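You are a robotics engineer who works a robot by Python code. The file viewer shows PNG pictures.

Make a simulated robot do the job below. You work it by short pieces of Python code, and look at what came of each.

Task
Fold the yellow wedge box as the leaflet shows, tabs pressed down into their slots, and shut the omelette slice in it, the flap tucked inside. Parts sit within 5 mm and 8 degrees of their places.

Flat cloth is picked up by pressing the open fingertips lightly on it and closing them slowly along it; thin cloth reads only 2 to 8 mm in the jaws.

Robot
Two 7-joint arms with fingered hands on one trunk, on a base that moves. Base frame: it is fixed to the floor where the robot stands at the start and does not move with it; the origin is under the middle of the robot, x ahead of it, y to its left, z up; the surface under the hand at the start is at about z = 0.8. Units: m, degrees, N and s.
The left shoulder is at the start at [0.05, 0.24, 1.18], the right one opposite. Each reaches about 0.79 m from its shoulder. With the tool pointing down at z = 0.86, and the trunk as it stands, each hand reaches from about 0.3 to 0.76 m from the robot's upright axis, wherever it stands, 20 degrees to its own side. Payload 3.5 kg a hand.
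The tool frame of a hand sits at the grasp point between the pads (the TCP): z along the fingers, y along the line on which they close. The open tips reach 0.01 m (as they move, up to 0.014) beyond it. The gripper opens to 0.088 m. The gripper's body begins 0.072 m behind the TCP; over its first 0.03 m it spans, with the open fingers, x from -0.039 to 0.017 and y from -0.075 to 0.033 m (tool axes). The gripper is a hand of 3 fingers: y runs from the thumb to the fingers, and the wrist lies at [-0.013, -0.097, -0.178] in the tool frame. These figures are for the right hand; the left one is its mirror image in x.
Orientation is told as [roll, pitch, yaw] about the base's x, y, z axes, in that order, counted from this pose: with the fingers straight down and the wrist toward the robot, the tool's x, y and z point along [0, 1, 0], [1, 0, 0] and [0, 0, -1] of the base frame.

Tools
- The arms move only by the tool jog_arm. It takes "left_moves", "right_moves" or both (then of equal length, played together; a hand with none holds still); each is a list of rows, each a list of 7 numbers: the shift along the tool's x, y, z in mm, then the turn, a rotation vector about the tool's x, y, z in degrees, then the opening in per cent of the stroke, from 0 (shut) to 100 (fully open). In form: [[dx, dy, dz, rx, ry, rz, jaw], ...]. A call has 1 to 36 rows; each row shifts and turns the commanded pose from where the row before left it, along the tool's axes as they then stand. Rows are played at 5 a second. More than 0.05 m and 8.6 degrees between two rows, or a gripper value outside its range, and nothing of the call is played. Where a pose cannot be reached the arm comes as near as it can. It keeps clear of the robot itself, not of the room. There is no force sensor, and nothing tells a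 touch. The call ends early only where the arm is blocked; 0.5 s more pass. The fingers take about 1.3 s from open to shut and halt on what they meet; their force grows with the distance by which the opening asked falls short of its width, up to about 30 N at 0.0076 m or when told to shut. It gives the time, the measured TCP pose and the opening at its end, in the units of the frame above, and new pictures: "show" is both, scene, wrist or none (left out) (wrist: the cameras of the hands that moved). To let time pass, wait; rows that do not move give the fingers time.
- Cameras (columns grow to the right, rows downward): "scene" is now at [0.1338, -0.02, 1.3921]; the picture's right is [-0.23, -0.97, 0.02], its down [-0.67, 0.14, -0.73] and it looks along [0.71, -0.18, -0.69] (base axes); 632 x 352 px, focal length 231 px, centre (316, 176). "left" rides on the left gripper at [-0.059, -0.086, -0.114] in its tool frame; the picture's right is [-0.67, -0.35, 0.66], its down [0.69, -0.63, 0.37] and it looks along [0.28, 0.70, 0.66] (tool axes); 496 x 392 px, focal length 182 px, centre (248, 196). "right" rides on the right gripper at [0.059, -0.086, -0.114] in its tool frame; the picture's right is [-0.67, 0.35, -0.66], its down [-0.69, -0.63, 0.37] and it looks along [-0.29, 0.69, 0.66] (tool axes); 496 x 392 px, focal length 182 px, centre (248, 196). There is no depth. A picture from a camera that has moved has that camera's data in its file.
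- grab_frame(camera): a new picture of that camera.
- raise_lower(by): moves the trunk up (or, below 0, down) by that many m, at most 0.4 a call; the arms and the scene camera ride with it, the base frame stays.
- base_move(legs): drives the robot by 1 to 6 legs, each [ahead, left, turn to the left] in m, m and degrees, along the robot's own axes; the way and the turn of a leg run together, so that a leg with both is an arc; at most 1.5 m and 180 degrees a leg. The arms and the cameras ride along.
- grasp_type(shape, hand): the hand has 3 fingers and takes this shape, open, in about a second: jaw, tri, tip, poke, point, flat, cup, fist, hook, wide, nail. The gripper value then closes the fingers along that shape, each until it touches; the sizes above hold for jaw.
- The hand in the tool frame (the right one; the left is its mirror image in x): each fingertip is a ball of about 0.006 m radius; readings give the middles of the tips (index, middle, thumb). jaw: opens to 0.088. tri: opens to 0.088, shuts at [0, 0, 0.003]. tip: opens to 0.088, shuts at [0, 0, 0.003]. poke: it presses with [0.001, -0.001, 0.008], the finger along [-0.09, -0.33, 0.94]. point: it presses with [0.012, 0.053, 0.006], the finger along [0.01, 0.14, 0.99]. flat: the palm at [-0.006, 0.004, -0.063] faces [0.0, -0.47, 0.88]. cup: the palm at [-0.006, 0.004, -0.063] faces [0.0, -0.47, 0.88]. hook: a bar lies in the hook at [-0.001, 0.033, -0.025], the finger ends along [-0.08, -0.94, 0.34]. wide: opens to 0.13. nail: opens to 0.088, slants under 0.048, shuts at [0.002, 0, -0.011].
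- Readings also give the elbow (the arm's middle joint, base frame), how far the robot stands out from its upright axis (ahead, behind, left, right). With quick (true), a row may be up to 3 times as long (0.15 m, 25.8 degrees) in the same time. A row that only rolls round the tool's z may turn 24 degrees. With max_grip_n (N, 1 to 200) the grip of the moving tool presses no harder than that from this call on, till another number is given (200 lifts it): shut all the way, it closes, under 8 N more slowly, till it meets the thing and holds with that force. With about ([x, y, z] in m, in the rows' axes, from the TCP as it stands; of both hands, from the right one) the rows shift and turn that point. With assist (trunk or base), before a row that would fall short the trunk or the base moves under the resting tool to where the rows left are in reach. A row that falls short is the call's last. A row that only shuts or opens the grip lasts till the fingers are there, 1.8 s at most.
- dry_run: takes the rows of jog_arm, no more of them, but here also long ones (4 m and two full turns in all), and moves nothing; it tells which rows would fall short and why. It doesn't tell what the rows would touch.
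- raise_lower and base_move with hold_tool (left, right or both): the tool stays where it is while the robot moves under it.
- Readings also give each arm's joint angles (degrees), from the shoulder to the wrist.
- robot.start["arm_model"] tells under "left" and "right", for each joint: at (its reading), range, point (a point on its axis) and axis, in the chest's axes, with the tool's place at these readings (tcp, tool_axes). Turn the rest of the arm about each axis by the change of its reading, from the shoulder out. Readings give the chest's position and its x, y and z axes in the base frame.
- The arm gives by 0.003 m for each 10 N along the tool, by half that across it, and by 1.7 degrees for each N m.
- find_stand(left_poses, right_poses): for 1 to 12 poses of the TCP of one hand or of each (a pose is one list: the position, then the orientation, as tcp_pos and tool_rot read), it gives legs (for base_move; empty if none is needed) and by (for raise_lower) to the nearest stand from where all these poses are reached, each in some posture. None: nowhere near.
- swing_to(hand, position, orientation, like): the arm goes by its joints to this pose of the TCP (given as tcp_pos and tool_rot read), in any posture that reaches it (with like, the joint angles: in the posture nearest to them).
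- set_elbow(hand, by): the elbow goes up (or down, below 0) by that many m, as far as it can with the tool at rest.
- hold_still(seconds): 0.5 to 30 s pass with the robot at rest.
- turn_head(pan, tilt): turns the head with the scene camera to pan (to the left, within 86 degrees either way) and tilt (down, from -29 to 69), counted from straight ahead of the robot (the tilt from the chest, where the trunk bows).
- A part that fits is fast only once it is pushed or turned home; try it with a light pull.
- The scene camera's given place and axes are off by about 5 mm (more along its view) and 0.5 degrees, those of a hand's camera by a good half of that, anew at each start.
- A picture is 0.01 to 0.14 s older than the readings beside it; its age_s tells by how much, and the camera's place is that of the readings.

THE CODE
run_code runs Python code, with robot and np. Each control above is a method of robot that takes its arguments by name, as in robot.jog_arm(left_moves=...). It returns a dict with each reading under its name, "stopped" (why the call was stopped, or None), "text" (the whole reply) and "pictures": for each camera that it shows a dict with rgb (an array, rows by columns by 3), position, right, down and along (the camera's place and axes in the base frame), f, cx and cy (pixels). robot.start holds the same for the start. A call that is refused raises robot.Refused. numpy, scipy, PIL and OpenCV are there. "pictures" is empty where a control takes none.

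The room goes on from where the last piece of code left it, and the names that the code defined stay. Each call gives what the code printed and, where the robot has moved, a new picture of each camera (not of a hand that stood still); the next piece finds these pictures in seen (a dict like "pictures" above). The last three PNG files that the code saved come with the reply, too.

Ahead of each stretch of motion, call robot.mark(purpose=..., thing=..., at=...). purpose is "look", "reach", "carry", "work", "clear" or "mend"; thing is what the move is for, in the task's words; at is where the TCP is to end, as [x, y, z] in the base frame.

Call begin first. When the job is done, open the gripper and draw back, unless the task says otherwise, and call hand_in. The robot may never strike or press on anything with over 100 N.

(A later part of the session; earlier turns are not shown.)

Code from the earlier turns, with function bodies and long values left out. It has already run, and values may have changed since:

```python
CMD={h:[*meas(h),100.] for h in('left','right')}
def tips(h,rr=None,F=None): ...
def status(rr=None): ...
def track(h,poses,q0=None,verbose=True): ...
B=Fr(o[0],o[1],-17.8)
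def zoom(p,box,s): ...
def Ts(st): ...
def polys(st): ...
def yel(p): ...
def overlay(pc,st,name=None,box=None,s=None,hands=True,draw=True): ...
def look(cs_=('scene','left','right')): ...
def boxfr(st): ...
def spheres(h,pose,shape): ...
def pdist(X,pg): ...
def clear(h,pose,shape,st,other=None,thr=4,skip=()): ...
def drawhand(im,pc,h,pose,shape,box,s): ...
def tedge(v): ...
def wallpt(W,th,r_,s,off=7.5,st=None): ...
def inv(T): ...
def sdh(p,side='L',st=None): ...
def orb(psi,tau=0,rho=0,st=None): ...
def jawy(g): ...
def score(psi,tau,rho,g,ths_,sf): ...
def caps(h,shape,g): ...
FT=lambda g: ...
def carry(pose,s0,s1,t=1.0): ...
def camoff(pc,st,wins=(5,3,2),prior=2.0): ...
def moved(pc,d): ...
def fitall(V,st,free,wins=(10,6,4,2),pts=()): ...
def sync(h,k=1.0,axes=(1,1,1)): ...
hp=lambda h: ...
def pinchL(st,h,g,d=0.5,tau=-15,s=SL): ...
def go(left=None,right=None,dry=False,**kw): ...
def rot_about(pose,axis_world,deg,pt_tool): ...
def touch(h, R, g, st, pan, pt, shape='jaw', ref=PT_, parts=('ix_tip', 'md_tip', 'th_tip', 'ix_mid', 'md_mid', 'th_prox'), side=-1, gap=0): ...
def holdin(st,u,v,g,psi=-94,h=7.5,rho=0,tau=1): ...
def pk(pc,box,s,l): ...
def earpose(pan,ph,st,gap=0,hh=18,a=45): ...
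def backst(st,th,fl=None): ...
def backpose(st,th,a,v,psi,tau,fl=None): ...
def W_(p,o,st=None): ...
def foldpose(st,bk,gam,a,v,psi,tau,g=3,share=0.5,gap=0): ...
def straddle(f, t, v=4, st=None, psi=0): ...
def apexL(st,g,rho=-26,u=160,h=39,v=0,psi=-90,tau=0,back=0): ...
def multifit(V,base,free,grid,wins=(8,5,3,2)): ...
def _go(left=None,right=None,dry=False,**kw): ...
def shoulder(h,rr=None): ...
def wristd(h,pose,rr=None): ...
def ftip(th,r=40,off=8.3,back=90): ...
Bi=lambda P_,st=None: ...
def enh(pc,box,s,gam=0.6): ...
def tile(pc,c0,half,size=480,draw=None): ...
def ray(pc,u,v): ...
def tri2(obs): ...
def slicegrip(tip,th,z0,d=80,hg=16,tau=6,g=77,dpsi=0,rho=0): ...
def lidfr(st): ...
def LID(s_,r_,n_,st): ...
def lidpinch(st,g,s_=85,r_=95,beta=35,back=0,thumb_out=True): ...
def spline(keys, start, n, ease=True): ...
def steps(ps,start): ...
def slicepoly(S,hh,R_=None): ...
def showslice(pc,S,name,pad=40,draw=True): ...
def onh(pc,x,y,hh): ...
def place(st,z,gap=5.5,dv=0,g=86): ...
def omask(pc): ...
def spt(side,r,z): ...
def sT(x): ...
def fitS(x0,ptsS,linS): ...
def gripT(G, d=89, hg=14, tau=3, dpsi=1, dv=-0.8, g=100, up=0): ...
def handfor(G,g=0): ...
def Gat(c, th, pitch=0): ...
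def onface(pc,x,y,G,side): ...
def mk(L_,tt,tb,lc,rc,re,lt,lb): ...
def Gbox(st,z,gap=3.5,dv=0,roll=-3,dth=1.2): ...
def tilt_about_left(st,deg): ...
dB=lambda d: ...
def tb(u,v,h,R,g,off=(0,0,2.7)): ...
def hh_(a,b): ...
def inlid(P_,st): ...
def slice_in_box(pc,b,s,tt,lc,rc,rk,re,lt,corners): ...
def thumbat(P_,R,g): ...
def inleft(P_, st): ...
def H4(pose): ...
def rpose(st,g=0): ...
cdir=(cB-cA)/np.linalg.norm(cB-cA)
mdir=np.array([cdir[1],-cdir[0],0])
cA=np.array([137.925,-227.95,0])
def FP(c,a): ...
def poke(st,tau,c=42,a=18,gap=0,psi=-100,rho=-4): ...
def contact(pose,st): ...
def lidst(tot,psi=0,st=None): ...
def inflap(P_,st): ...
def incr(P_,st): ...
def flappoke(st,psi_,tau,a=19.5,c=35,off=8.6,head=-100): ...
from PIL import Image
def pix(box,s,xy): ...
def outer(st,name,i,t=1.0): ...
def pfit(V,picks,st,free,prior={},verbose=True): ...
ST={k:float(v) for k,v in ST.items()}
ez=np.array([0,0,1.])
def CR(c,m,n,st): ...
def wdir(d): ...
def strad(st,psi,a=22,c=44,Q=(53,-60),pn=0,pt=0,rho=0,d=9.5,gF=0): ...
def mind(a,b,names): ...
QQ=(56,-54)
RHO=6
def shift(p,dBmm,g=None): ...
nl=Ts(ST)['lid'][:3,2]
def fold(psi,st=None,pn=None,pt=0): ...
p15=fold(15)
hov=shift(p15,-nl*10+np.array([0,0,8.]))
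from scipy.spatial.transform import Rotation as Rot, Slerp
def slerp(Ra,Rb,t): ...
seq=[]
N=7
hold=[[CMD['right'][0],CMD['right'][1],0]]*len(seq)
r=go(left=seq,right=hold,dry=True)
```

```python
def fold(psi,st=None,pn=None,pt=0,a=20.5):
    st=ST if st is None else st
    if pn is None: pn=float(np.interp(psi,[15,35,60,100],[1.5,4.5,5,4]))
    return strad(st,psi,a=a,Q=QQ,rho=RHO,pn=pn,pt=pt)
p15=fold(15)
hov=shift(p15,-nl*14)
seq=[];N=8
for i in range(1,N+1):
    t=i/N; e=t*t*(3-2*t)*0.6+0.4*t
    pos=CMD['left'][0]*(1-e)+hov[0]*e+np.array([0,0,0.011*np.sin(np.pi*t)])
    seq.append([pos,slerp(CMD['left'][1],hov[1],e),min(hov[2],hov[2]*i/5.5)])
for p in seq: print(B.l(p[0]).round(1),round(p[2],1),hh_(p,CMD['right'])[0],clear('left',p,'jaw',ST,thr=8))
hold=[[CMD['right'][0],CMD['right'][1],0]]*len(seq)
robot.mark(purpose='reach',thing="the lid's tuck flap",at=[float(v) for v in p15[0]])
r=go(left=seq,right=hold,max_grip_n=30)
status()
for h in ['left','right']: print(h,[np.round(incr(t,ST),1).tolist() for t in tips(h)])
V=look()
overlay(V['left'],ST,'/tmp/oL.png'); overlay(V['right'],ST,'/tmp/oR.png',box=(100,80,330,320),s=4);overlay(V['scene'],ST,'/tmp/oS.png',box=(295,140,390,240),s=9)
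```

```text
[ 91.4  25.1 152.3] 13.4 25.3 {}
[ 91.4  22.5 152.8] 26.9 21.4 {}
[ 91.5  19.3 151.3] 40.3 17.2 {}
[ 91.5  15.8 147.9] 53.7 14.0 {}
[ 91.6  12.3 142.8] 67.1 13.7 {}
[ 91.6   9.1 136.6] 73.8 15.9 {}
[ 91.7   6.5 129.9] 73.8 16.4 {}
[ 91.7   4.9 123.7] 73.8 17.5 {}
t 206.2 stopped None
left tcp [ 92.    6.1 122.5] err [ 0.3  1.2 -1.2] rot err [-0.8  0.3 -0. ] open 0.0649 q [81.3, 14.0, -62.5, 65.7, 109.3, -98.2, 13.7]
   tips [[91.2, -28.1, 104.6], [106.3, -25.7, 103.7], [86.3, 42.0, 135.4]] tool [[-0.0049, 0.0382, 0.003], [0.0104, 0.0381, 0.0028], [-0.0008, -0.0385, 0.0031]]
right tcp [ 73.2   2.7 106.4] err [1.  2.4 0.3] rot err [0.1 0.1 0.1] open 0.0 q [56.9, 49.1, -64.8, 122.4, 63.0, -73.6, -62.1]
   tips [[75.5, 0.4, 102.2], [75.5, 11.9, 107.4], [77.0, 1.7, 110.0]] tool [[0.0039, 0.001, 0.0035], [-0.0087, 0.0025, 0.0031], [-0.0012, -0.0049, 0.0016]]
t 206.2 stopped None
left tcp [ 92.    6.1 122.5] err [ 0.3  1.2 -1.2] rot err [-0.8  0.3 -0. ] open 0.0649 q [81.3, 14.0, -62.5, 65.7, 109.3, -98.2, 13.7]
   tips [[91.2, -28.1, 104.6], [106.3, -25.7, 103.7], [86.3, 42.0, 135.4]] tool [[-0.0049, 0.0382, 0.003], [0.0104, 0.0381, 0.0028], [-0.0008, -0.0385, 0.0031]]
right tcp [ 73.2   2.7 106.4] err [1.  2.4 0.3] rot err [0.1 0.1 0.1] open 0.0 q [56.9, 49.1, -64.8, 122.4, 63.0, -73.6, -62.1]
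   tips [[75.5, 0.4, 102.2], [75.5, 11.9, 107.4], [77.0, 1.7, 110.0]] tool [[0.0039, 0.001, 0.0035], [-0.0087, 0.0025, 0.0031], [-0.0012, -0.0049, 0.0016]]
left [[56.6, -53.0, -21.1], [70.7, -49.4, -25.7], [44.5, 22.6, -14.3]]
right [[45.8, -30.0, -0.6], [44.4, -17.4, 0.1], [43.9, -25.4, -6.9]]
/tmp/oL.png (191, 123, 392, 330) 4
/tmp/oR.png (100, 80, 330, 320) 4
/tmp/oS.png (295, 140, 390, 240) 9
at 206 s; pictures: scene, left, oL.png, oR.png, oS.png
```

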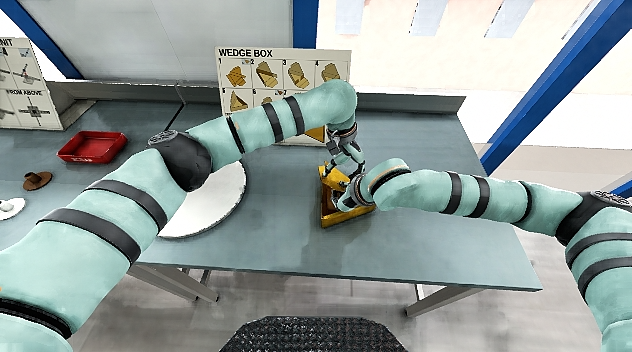

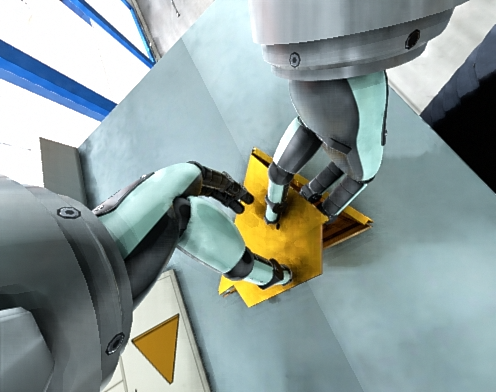

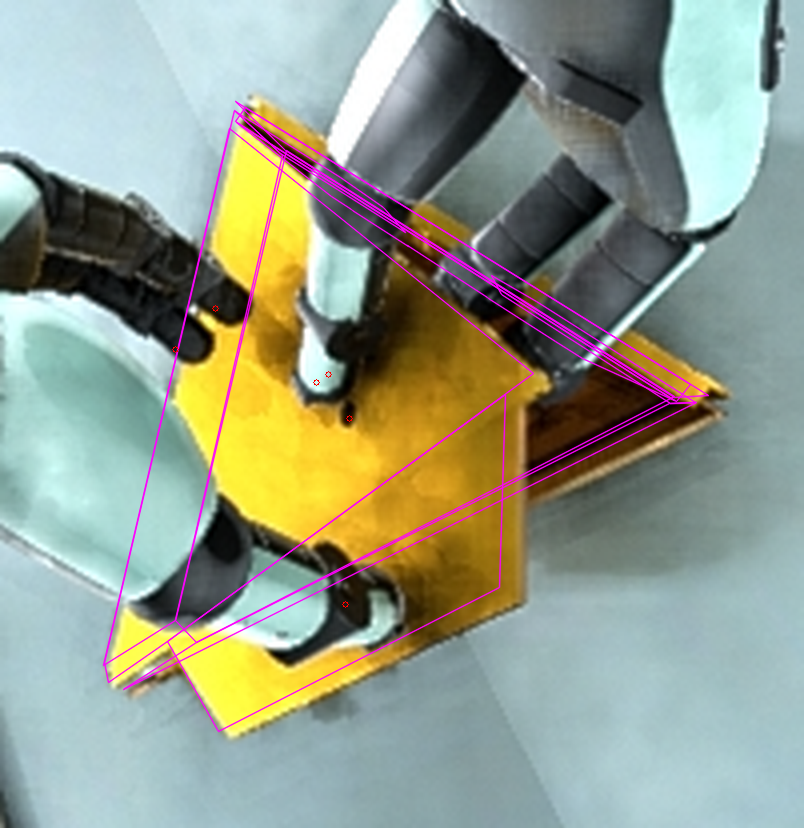

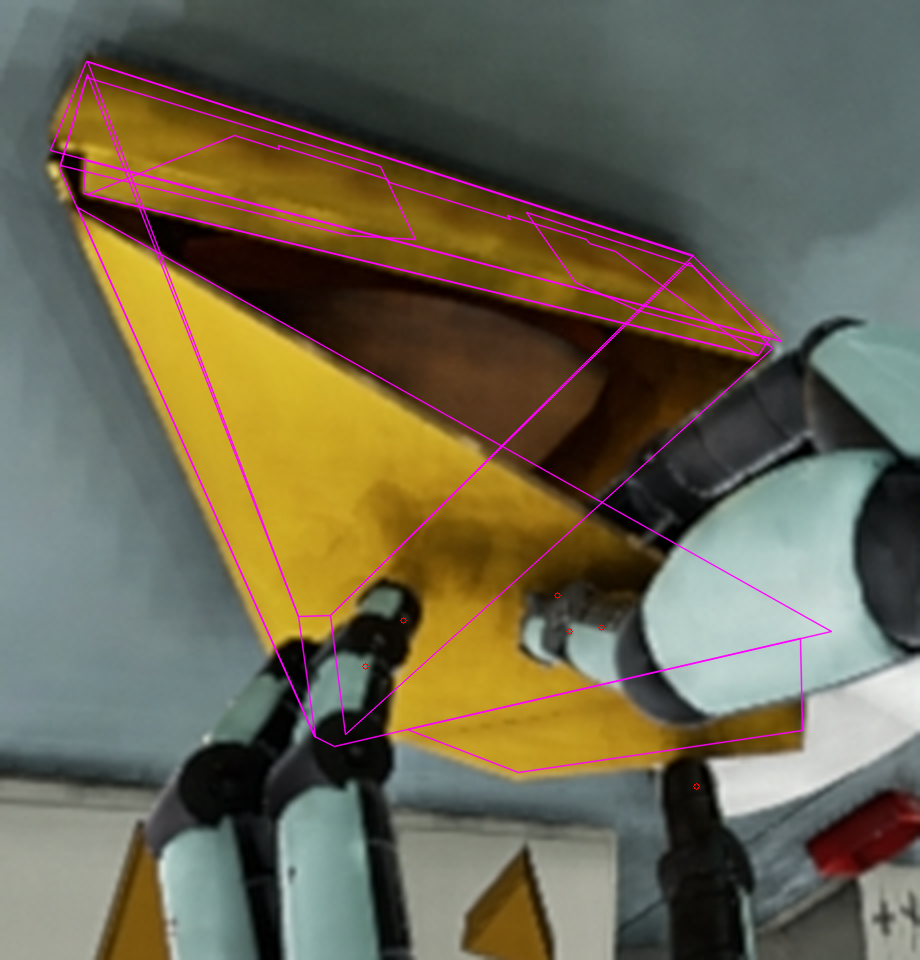

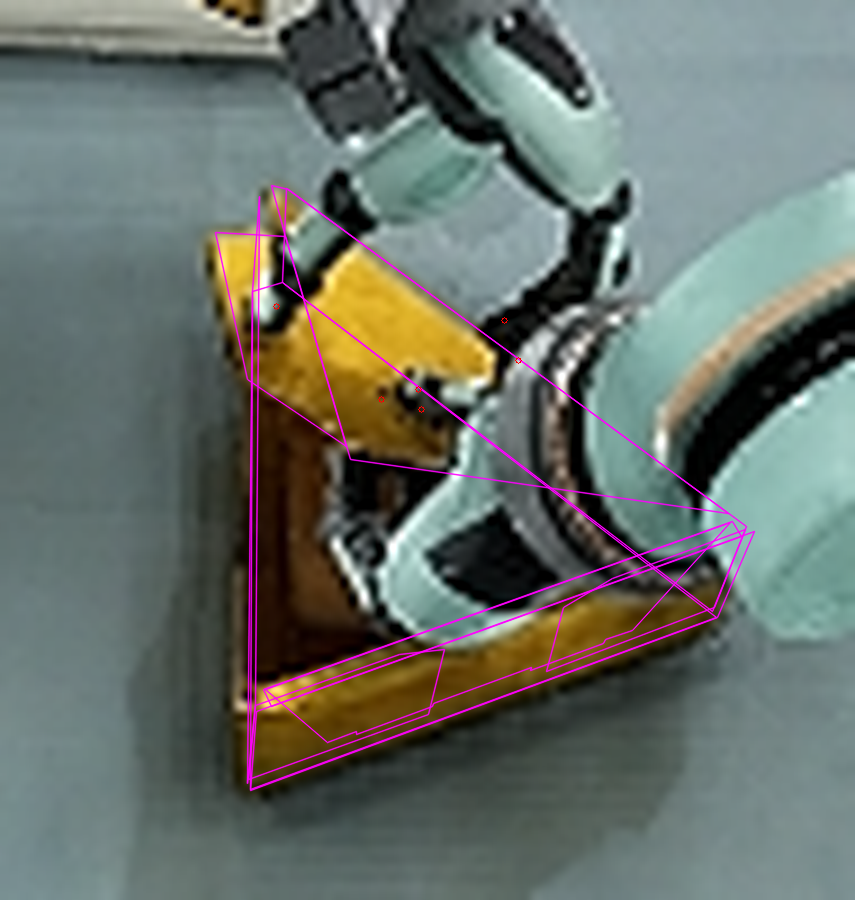

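```python
seq=[]
for t in [0.3,0.65,1.0]:
    seq.append([hov[0]*(1-t)+p15[0]*t,p15[1],p15[2]])
for psi in [23,31,39,47,55]: seq.append(fold(psi))
robot.mark(purpose='work',thing="the lid's tuck flap",at=[float(v) for v in fold(100)[0]])
r=go(left=seq)
def crt(st=None):
    st=ST if st is None else st
    for h in ['left','right']: print(h,[np.round(incr(t,st),1).tolist() for t in tips(h)])
crt()
V=look()
st=dict(ST,flap=55)
overlay(V['left'],st,'/tmp/oL.png'); overlay(V['right'],st,'/tmp/oR.png',box=(100,80,330,320),s=4);overlay(V['scene'],st,'/tmp/oS.png',box=(295,140,390,240),s=9)
```

```text
t 208.3 stopped None
left tcp [ 80.1  15.1 104.9] err [-0.9  0.2  1.7] rot err [-0.8  0.4  0. ] open 0.0653 q [72.5, 21.1, -59.1, 78.4, 101.9, -87.5, 14.9]
   tips [[82.1, -22.4, 92.5], [97.5, -18.2, 92.2], [71.5, 53.5, 112.4]] tool [[-0.0055, 0.0389, 0.0039], [0.0104, 0.0381, 0.0028], [-0.0001, -0.04, 0.002]]
right tcp [ 72.3   2.8 103.9] err [ 0.1  2.5 -2.2] rot err [0.2 0.4 0.3] open 0.0 q [56.8, 49.1, -64.9, 122.5, 62.9, -73.5, -62.1]
   tips [[72.8, 1.4, 97.8], [74.1, 12.3, 101.4], [75.4, 0.6, 106.7]] tool [[0.0042, 0.0037, 0.0029], [-0.0071, 0.0055, 0.0043], [0.0003, -0.0046, 0.001]]
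left [[54.0, -53.8, -5.1], [68.3, -48.3, -9.6], [42.0, 21.7, 15.2]]
right [[45.3, -31.2, 4.5], [45.7, -19.8, 5.7], [43.7, -28.0, -4.1]]
/tmp/oL.png (173, 126, 389, 322) 4
/tmp/oR.png (100, 80, 330, 320) 4
/tmp/oS.png (295, 140, 390, 240) 9
at 209 s; pictures: scene, left, oL.png, oR.png, oS.png
```

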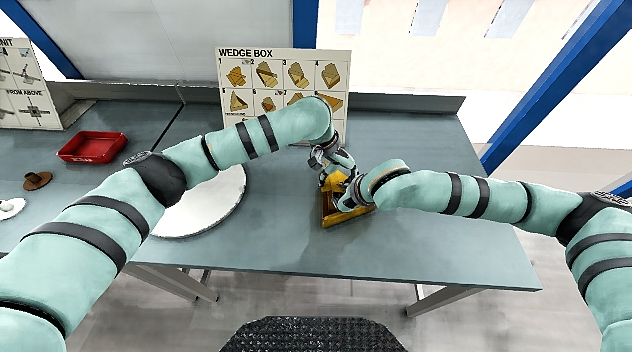

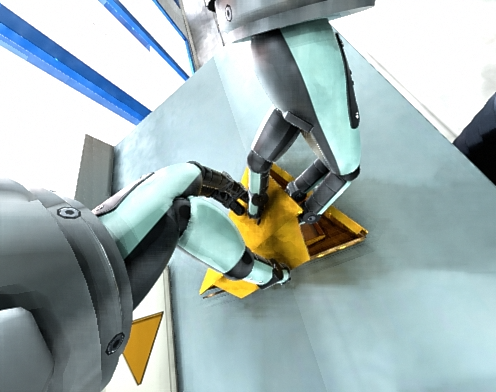

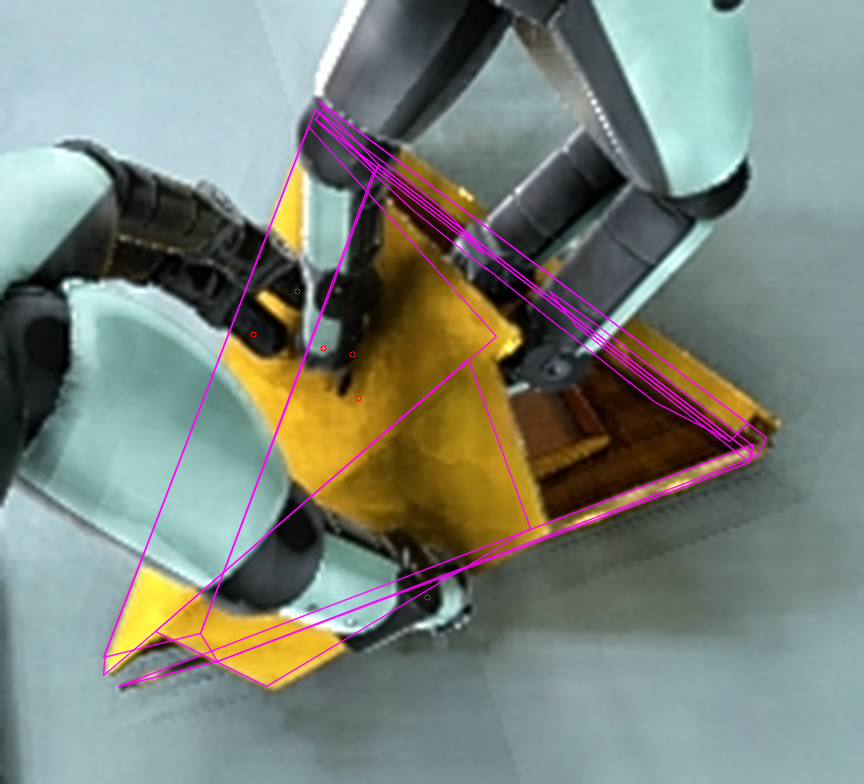

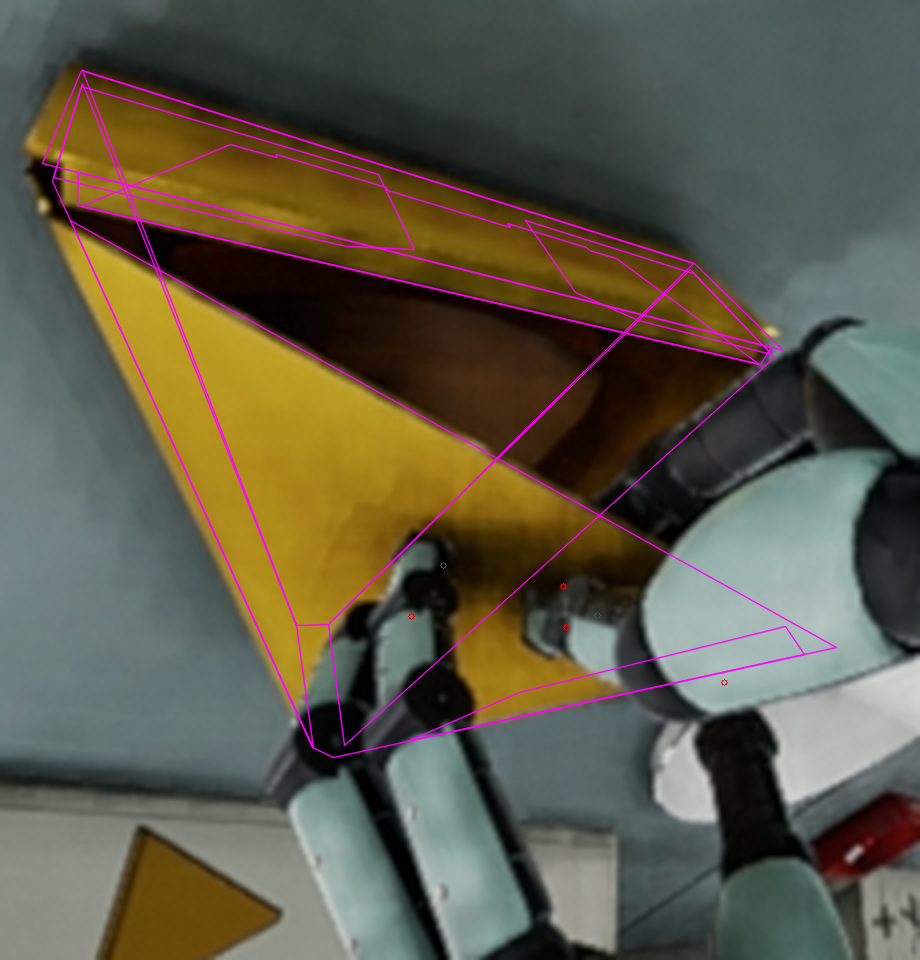

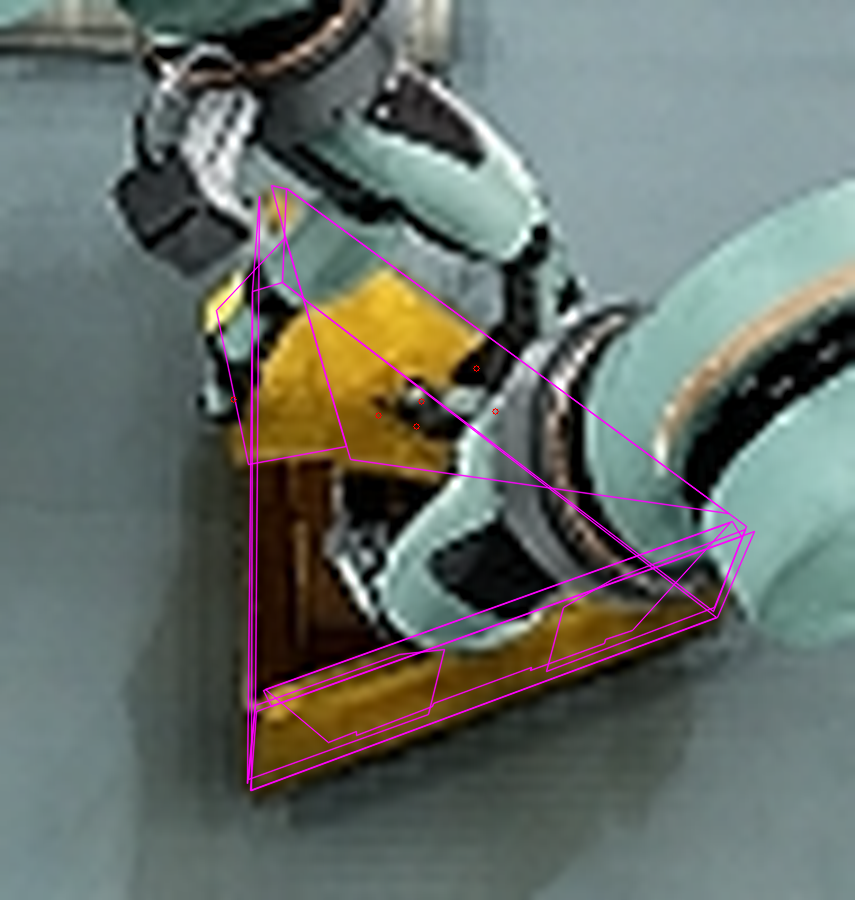

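```python
bL=(173,126,389,322);bR=(100,80,330,320);bS=(295,140,390,240)
picks=[('left','lid',1,2,pix(bL,4,(518,335))),('left','flap',2,1,pix(bL,4,(547,535))),('left','flap',1,1,pix(bL,4,(274,692))),('left','flap',0,2,pix(bL,4,(162,635))),
('left','lid',3,1,pix(bL,4,(106,676))),('left','wl',2,1,pix(bL,4,(122,690))),('left','back',1,2,pix(bL,4,(780,422))),
('right','back',3,2,pix(bR,4,(70,62))),('right','back',2,2,pix(bR,4,(24,148))),('right','lid',0,2,pix(bR,4,(50,222))),('right','back',0,2,pix(bR,4,(690,258))),('right','back',1,2,pix(bR,4,(775,332))),
('scene','flap',2,2,pix(bS,9,(232,462))),('scene','back',0,2,pix(bS,9,(244,798))),('scene','back',1,2,pix(bS,9,(243,715))),('scene','back',3,2,pix(bS,9,(720,622)))]
s6=pfit(V,picks,dict(ST,flap=50),['x','y','th','wr','lid','flap','back'])
s7=pfit(V,picks,s6,['x','y','th','z','rx','ry','wr','lid','flap','back'])
print(inflap(tips('left')[2],s6)); crt(s6)
def save(im,name): Image.fromarray(np.asarray(im).astype('uint8')).save(name)
overlay(V['left'],s6,'/tmp/oL.png',box=(190,200,330,310),s=8)
```

```text
{'x': np.float64(38.0), 'y': np.float64(-30.2), 'th': np.float64(22.4), 'wr': np.float64(91.9), 'lid': np.float64(54.2), 'flap': np.float64(50.8), 'back': np.float64(88.8)}
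   ('left', 'lid', 1) [-0.4  0.1]
   ('left', 'flap', 2) [0.6 0.3]
   ('left', 'flap', 1) [-0.4  0.2]
   ('left', 'flap', 0) [-0.7  0.5]
   ('left', 'lid', 3) [-0.4 -0.2]
   ('left', 'wl', 2) [-0.3 -0.3]
   ('left', 'back', 1) [-2.6 -0.6]
   ('right', 'back', 3) [-0.1 -0.6]
   ('right', 'back', 2) [ 0.5 -0.1]
   ('right', 'lid', 0) [0.2 0.9]
   ('right', 'back', 0) [ 1.3 -1. ]
   ('right', 'back', 1) [2.7 1.7]
   ('scene', 'flap', 2) [1.4 1.7]
   ('scene', 'back', 0) [2.4 0.3]
   ('scene', 'back', 1) [3.3 1. ]
   ('scene', 'back', 3) [1.1 0.1]
{'x': np.float64(39.3), 'y': np.float64(-29.9), 'th': np.float64(22.5), 'z': np.float64(-2.7), 'rx': np.float64(0.2), 'ry': np.float64(-0.6), 'wr': np.float64(91.8), 'lid': np.float64(54.3), 'flap': np.float64(49.7), 'back': np.float64(88.9)}
   ('left', 'lid', 1) [-0.3  0.1]
   ('left', 'flap', 2) [0.3 0.1]
   ('left', 'flap', 1) [-0.3  0.4]
   ('left', 'flap', 0) [-0.2  0.4]
   ('left', 'lid', 3) [-0.1  0. ]
   ('left', 'wl', 2) [-0. -0.]
   ('left', 'back', 1) [-3.7  0.1]
   ('right', 'back', 3) [0.1 0.1]
   ('right', 'back', 2) [ 0.6 -0.5]
   ('right', 'lid', 0) [-0.   0.1]
   ('right', 'back', 0) [-0.2 -1.2]
   ('right', 'back', 1) [0.7 0.9]
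   ('scene', 'flap', 2) [1.5 1.9]
   ('scene', 'back', 0) [2.3 0.4]
   ('scene', 'back', 1) [3.3 1.2]
   ('scene', 'back', 3) [0.7 0.2]
[ 42.40447504  22.51665829 -11.89149603]
left [[54.3, -52.8, -7.4], [68.8, -47.6, -11.7], [42.4, 23.5, 9.9]]
right [[45.5, -29.8, 1.2], [46.0, -18.3, 2.0], [44.2, -26.9, -7.6]]
/tmp/oL.png (190, 200, 330, 310) 8
at 209 s; pictures: oL.png
```

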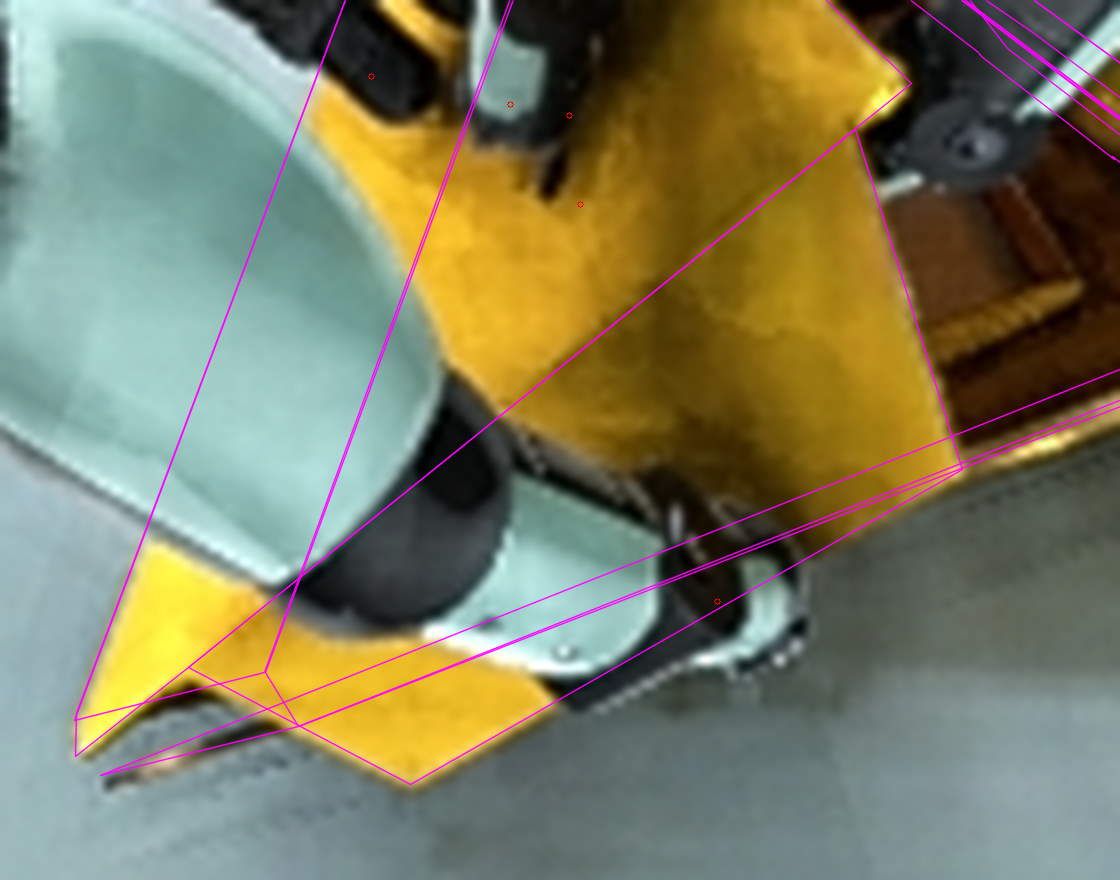

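```python
seq=[]
for psi in [62,70,78,86,93,99]:
    t=(psi-55)/44
    stt=dict(ST,x=ST['x']+0.5*t,y=ST['y']-2.0*t,th=ST['th']+0.5*t)
    seq.append(fold(psi,st=stt,pt=1.0*t))
SF=stt
print([round(p[2],1) for p in seq])
r=go(left=seq)
V=look()
st=dict(s6,flap=97)
crt(st)
overlay(V['left'],st,'/tmp/oL.png',box=(170,130,390,320),s=5); overlay(V['right'],st,'/tmp/oR.png',box=(100,80,330,320),s=4);overlay(V['scene'],st,'/tmp/oS.png',box=(295,140,390,240),s=9)
```

```text
[np.float64(72.8), np.float64(71.2), np.float64(69.4), np.float64(67.2), np.float64(65.0), np.float64(62.9)]
t 210.4 stopped None
left tcp [78.3 10.6 97.7] err [-0.   1.3  0.9] rot err [-1.1  0.   0.2] open 0.0496 q [64.1, 24.1, -54.6, 87.0, 91.0, -77.4, 17.9]
   tips [[83.3, -20.7, 93.6], [97.8, -15.1, 91.7], [67.5, 39.7, 96.8]] tool [[-0.0055, 0.0314, 0.003], [0.0102, 0.031, 0.0032], [-0.0003, -0.0309, 0.0027]]
right tcp [ 72.8   1.9 105.9] err [ 0.5  1.6 -0.2] rot err [0.1 0.2 0.2] open 0.0 q [56.9, 49.2, -64.8, 122.4, 63.0, -73.5, -62.2]
   tips [[73.2, 0.5, 99.8], [73.8, 10.4, 104.8], [75.8, -0.3, 108.8]] tool [[0.0042, 0.0037, 0.0029], [-0.0069, 0.0043, 0.0029], [0.0003, -0.0046, 0.001]]
left [[55.1, -50.8, -8.1], [69.5, -44.9, -10.2], [44.0, 4.4, 19.1]]
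right [[45.0, -29.9, -1.0], [44.3, -18.8, -1.5], [43.7, -26.9, -9.8]]
/tmp/oL.png (170, 130, 390, 320) 5
/tmp/oR.png (100, 80, 330, 320) 4
/tmp/oS.png (295, 140, 390, 240) 9
at 211 s; pictures: scene, left, oL.png, oR.png, oS.png
```

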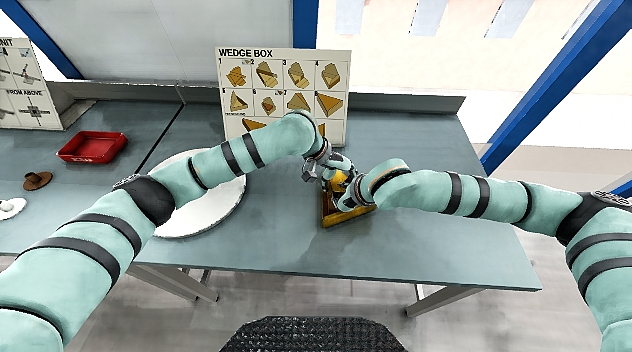

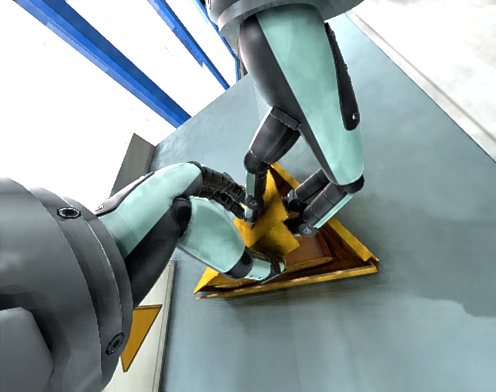

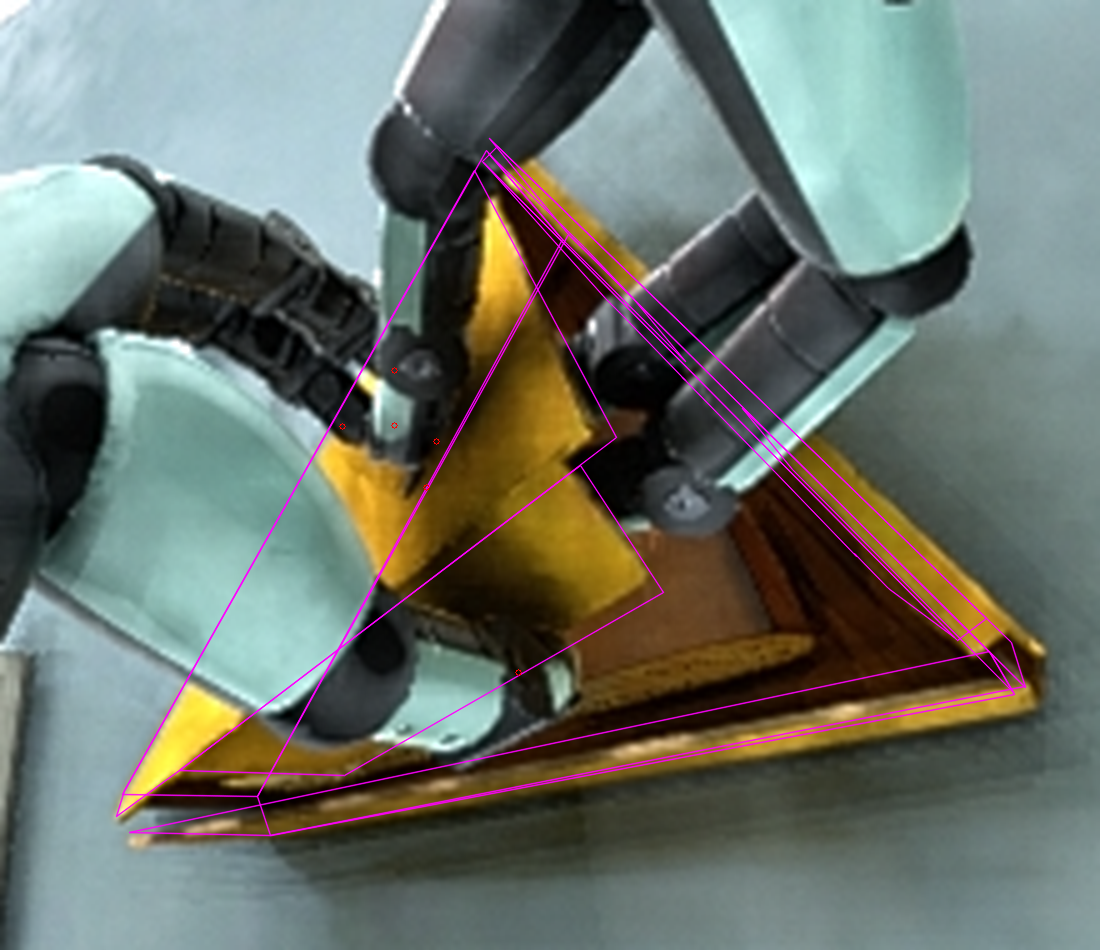

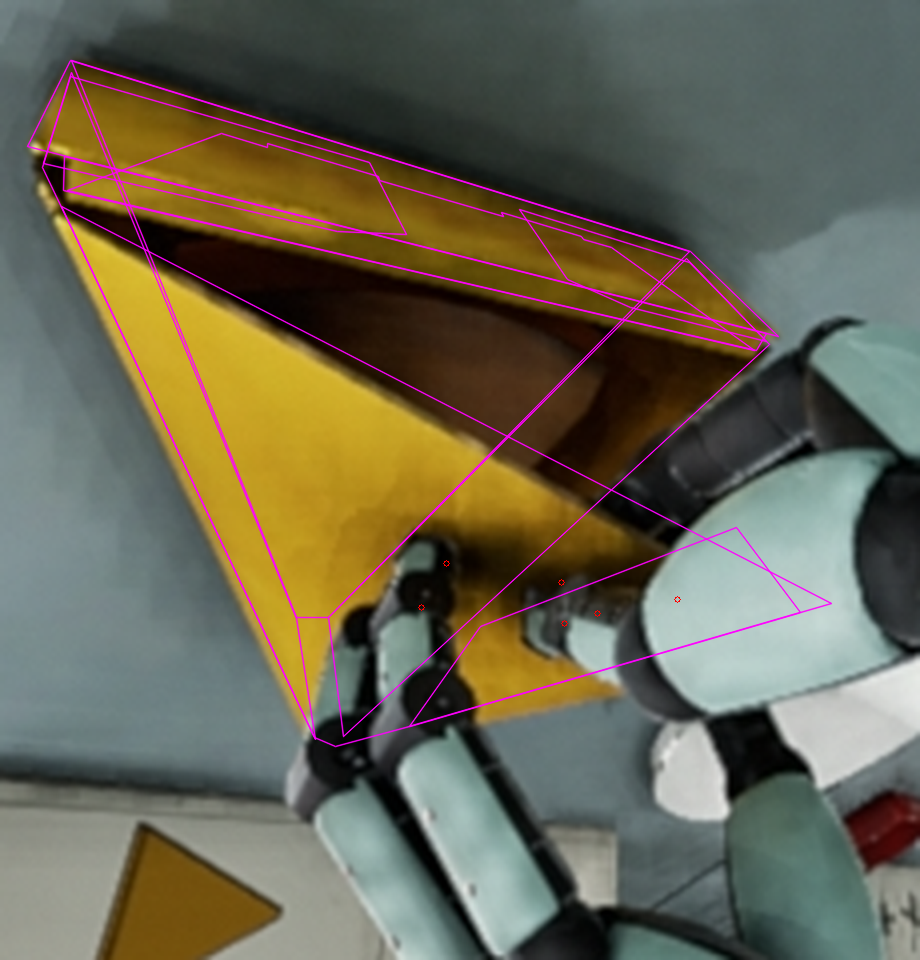

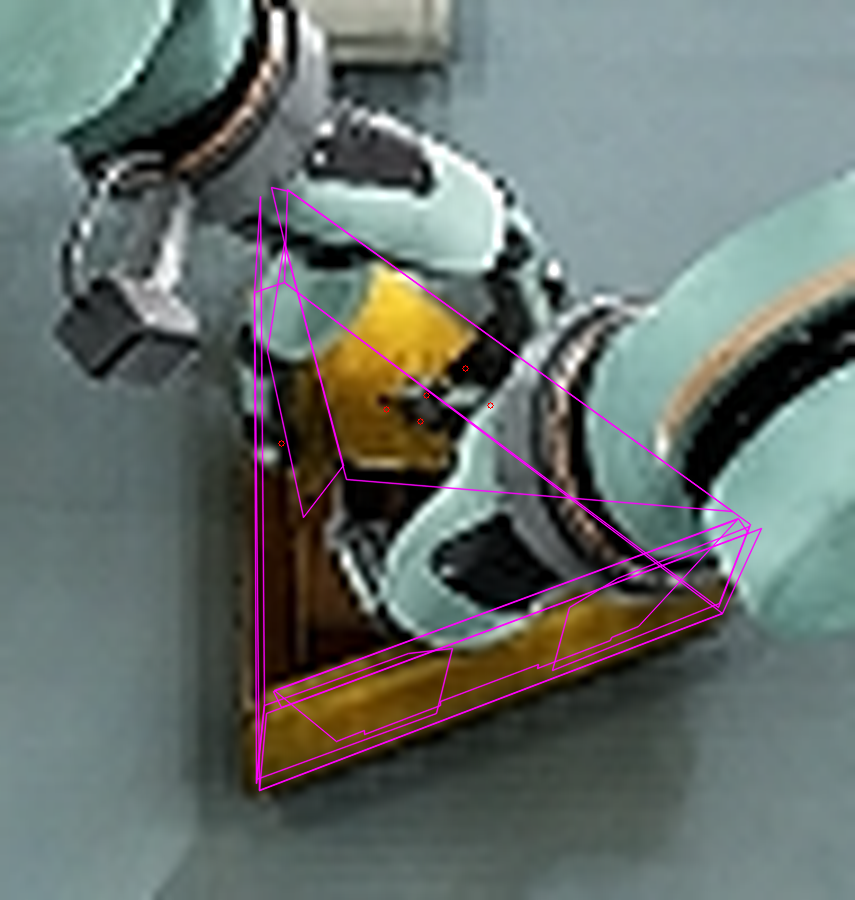

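```python
bL=(170,130,390,320)
picks=[('left','lid',1,2,pix(bL,5,(590,438))),('left','flap',3,2,pix(bL,5,(561,460))),('left','flap',2,1,pix(bL,5,(648,578))),
('left','lid',3,1,pix(bL,5,(118,818))),('left','wl',2,1,pix(bL,5,(131,842))),('left','wl',3,2,pix(bL,5,(272,842))),('left','back',1,2,pix(bL,5,(1046,652))),('left','wl',0,2,pix(bL,5,(1036,712))),
('right','back',3,2,pix(bR,4,(70,58))),('right','back',2,2,pix(bR,4,(28,146))),('right','lid',0,2,pix(bR,4,(56,218))),('right','back',0,2,pix(bR,4,(686,252))),
('scene','back',0,2,pix(bS,9,(246,795))),('scene','back',3,2,pix(bS,9,(724,620)))]
s8=pfit(V,picks,dict(s6,flap=97),['x','y','th','wr','lid','flap','back','wl'])
print(inflap(tips('left')[2],s8)); crt(s8)
overlay(V['left'],s8,'/tmp/oL.png',box=(185,245,305,310),s=10)
save(enh(V['left'],(185,245,305,310),10),'/tmp/eL.png')
overlay(V['left'],s8,'/tmp/oL2.png',box=(170,130,390,320),s=5)
```

```text
{'x': np.float64(38.5), 'y': np.float64(-29.6), 'th': np.float64(22.4), 'wr': np.float64(91.8), 'lid': np.float64(53.3), 'flap': np.float64(104.2), 'back': np.float64(89.5), 'wl': np.float64(90.8)}
   ('left', 'lid', 1) [-1.2 -2.2]
   ('left', 'flap', 3) [0.8 3.6]
   ('left', 'flap', 2) [0.4 0. ]
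   ('left', 'lid', 3) [-1.1  0.3]
   ('left', 'wl', 2) [-0.2 -0. ]
   ('left', 'wl', 3) [-0.2  1.3]
   ('left', 'back', 1) [-5.4 -1.5]
   ('left', 'wl', 0) [-3.2 -0.1]
   ('right', 'back', 3) [ 1.2 -0.6]
   ('right', 'back', 2) [ 1.1 -0.2]
   ('right', 'lid', 0) [-0.1  0.1]
   ('right', 'back', 0) [ 2.1 -0.5]
   ('scene', 'back', 0) [2.  0.4]
   ('scene', 'back', 3) [0.4 0.1]
[43.61653063 19.57445684 -8.63160757]
left [[54.4, -51.2, -6.9], [68.8, -45.4, -9.1], [43.6, 3.6, 21.1]]
right [[44.4, -30.4, 0.6], [43.7, -19.3, 0.2], [43.0, -27.3, -8.2]]
/tmp/oL.png (185, 245, 305, 310) 10
/tmp/oL2.png (170, 130, 390, 320) 5
at 211 s; pictures: oL.png, eL.png, oL2.png
```

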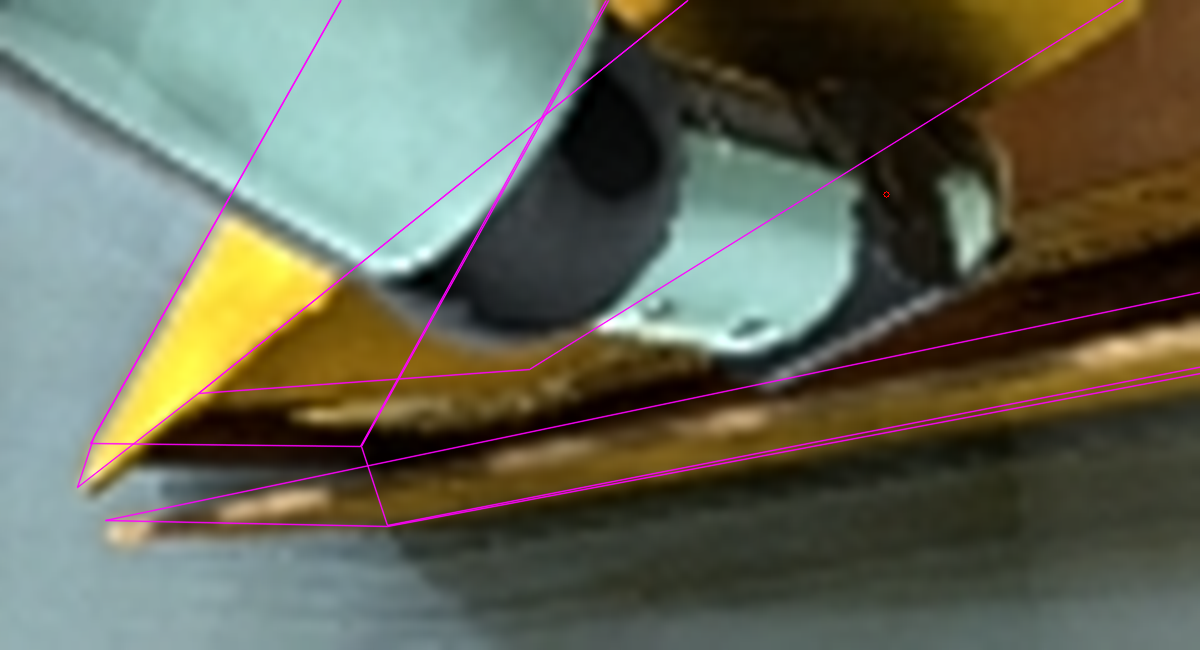

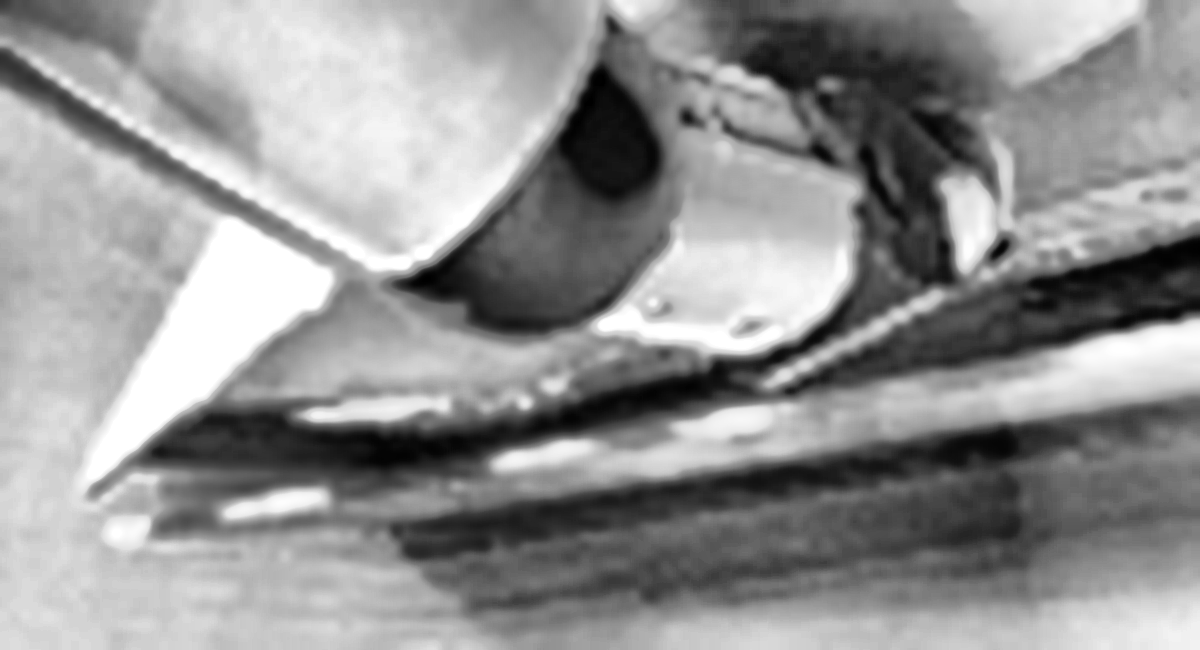

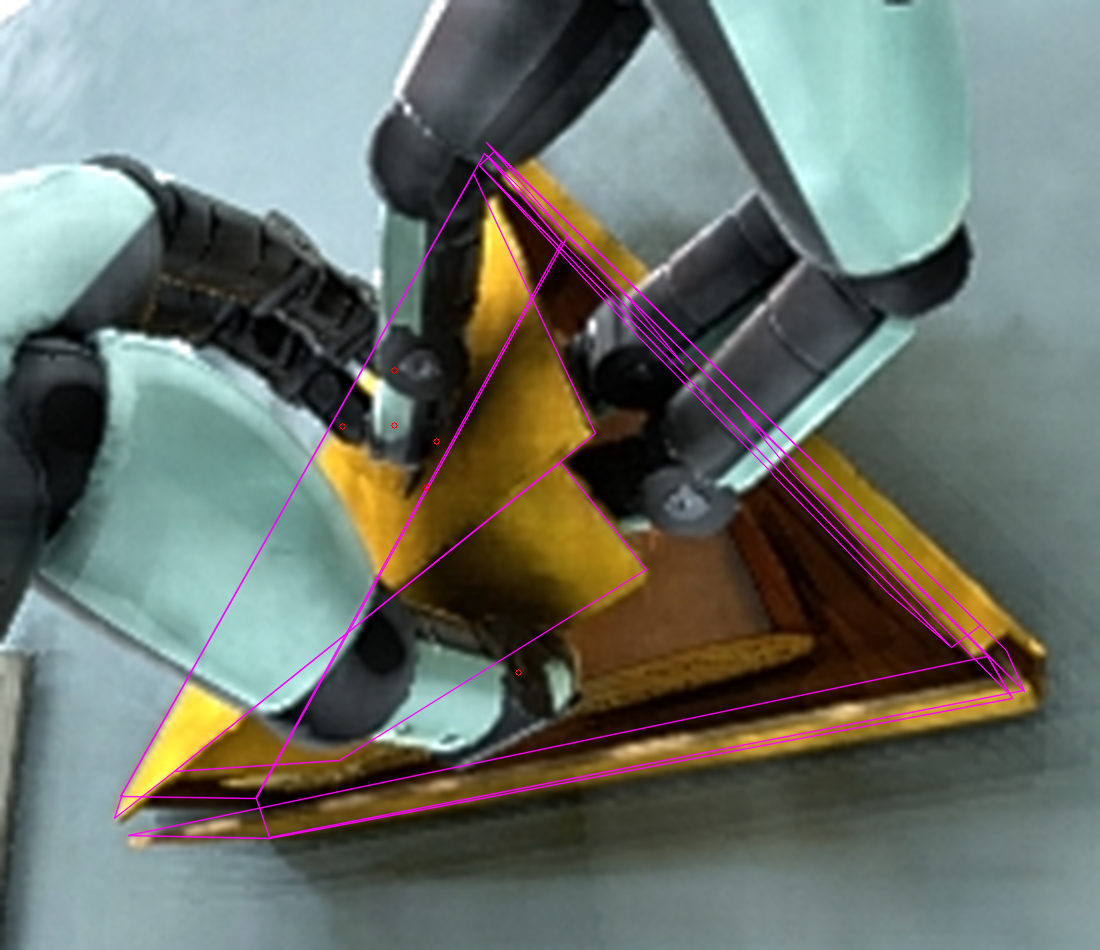

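```python
ST=dict(s8); ST={k:float(v) for k,v in ST.items()}; ST.update(lid=52.7,flap=102.0,wr=91.7)
def lidmove(p,st0,st1):
    T=Ts(st1)['lid']@np.linalg.inv(Ts(st0)['lid'])
    RB=np.c_[wdir([1,0,0]),wdir([0,1,0]),wdir([0,0,1])]
    pos=B.w(T[:3,:3]@B.l(p[0])+T[:3,3])
    return [pos,RB@T[:3,:3]@RB.T@p[1],p[2]]
def totst(t,**k): return dict(ST,lid=t-ST['wr'],**k)
L0=[CMD['left'][0].copy(),CMD['left'][1].copy(),CMD['left'][2]]; R0=[CMD['right'][0].copy(),CMD['right'][1].copy(),0]
for t in [144.4,150,153,155,157,159,161]:
    st=totst(t); pl=lidmove(L0,ST,st); pr=lidmove(R0,ST,st)
    print(t,B.l(pl[0]).round(1),B.l(pr[0]).round(1),'corner',np.round(np.array(inleft(polys(st)['flap'][1],st),float),1),{k:v for k,v in clear('right',pr,'jaw',st,thr=10).items() if 'lid' not in k},{k:v for k,v in clear('left',pl,'jaw',st,thr=14).items() if 'lid' not in k and 'flap' not in k})
track('left',[lidmove(L0,ST,totst(t)) for t in [150,157]]); track('right',[lidmove(R0,ST,totst(t)) for t in [150,157]])
```

```text
144.4 [78.4  9.3 96.8] [ 72.2   0.3 106.1] corner [ 3.8 58.9] {'md_mid:flap': 6.6, 'md_prox:flap': 8.2} {}
150 [75.5 12.2 89.6] [68.7  3.8 99. ] corner [ 3.6 53.4] {'md_mid:flap': 6.6, 'md_prox:flap': 8.2} {}
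153 [74.2 13.5 85.6] [67.   5.4 95. ] corner [ 3.6 50.4] {'md_mid:flap': 6.6, 'md_prox:flap': 8.2} {}
155 [73.4 14.2 82.8] [66.   6.5 92.3] corner [ 3.7 48.5] {'md_mid:flap': 6.6, 'md_prox:flap': 8.2} {}
157 [72.6 15.  80.1] [65.   7.4 89.5] corner [ 3.8 46.5] {'md_mid:flap': 6.6, 'md_prox:flap': 8.2} {}
159 [72.  15.6 77.2] [64.1  8.3 86.7] corner [ 4.  44.5] {'ix_mid:back': 7.8, 'ix_mid:inner': 7.7, 'ix_mid:strip': 7.5, 'ix_prox:back': 6.8, 'ix_prox:el': 9.1, 'ix_prox:inner': 6.7, 'ix_prox:strip': 6.5, 'md_mid:flap': 6.6, 'md_prox:flap': 8.2} {'th_tip:wl': 11.3}
161 [71.4 16.2 74.4] [63.3  9.1 83.8] corner [ 4.2 42.6] {'ix_mid:back': 4.0, 'ix_mid:el': 6.3, 'ix_mid:inner': 4.1, 'ix_mid:strip': 3.7, 'ix_prox:back': 3.0, 'ix_prox:el': 5.3, 'ix_prox:inner': 3.1, 'ix_prox:strip': 2.7, 'md_mid:flap': 6.6, 'md_prox:flap': 8.2} {'th_tip:wl': 7.5}
[ 60.  25. -54.  90.  85. -73.  15.] 0.0 [-75. 363. 235.]
[ 54.  27. -52.  95.  77. -66.  11.] 0.0 [-94. 379. 213.]
[ 56.  46. -67. 123.  57. -79. -59.] 0.0 [-109. -331.  260.]
[ 55.  43. -70. 123.  50. -86. -56.] 0.0 [-108. -318.  245.]
at 211 s; pictures: none, as the robot has not moved
```

```python
ts=[146.5,149.5,152.5,155,157]
sl=[lidmove(L0,ST,totst(t)) for t in ts]; sr=[lidmove(R0,ST,totst(t)) for t in ts]
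robot.mark(purpose='work',thing='the lid',at=[float(v) for v in sl[-1][0]])
r=go(left=sl,right=sr)
V=look()
st=totst(157)
crt(st)
overlay(V['left'],st,'/tmp/oL.png',box=(170,130,400,330),s=5); overlay(V['right'],st,'/tmp/oR.png',box=(100,80,360,320),s=4)
save(zoom(V['left'],(180,225,320,315),8),'/tmp/zL.png')
```

```text
t 212.1 stopped None
left tcp [71.5 16.1 82.4] err [-1.1  1.1  2.3] rot err [-0.8  0.   0.1] open 0.0519 q [53.6, 27.3, -51.8, 96.0, 77.4, -65.2, 11.2]
   tips [[77.3, -16.7, 84.2], [91.4, -11.1, 83.3], [61.7, 46.9, 75.9]] tool [[-0.0053, 0.0328, 0.0027], [0.0098, 0.032, 0.0034], [0.0008, -0.0329, 0.002]]
right tcp [64.8 10.4 88.7] err [-0.2  3.  -0.8] rot err [ 0.1 -0.   0.3] open 0.0 q [55.6, 43.1, -70.5, 123.3, 50.3, -85.8, -55.3]
   tips [[66.2, 8.3, 83.5], [67.0, 20.5, 87.7], [67.6, 8.0, 91.2]] tool [[0.0038, 0.0034, 0.0028], [-0.0091, 0.0036, 0.0036], [0.0013, -0.004, 0.0016]]
left [[53.4, -52.0, -8.4], [67.3, -46.2, -9.9], [42.6, 6.1, 21.0]]
right [[43.7, -28.8, 2.3], [43.6, -15.9, 1.5], [42.9, -26.9, -5.4]]
/tmp/oL.png (170, 130, 400, 330) 5
/tmp/oR.png (100, 80, 360, 320) 4
at 212 s; pictures: scene, right, left, oL.png, oR.png, zL.png
```

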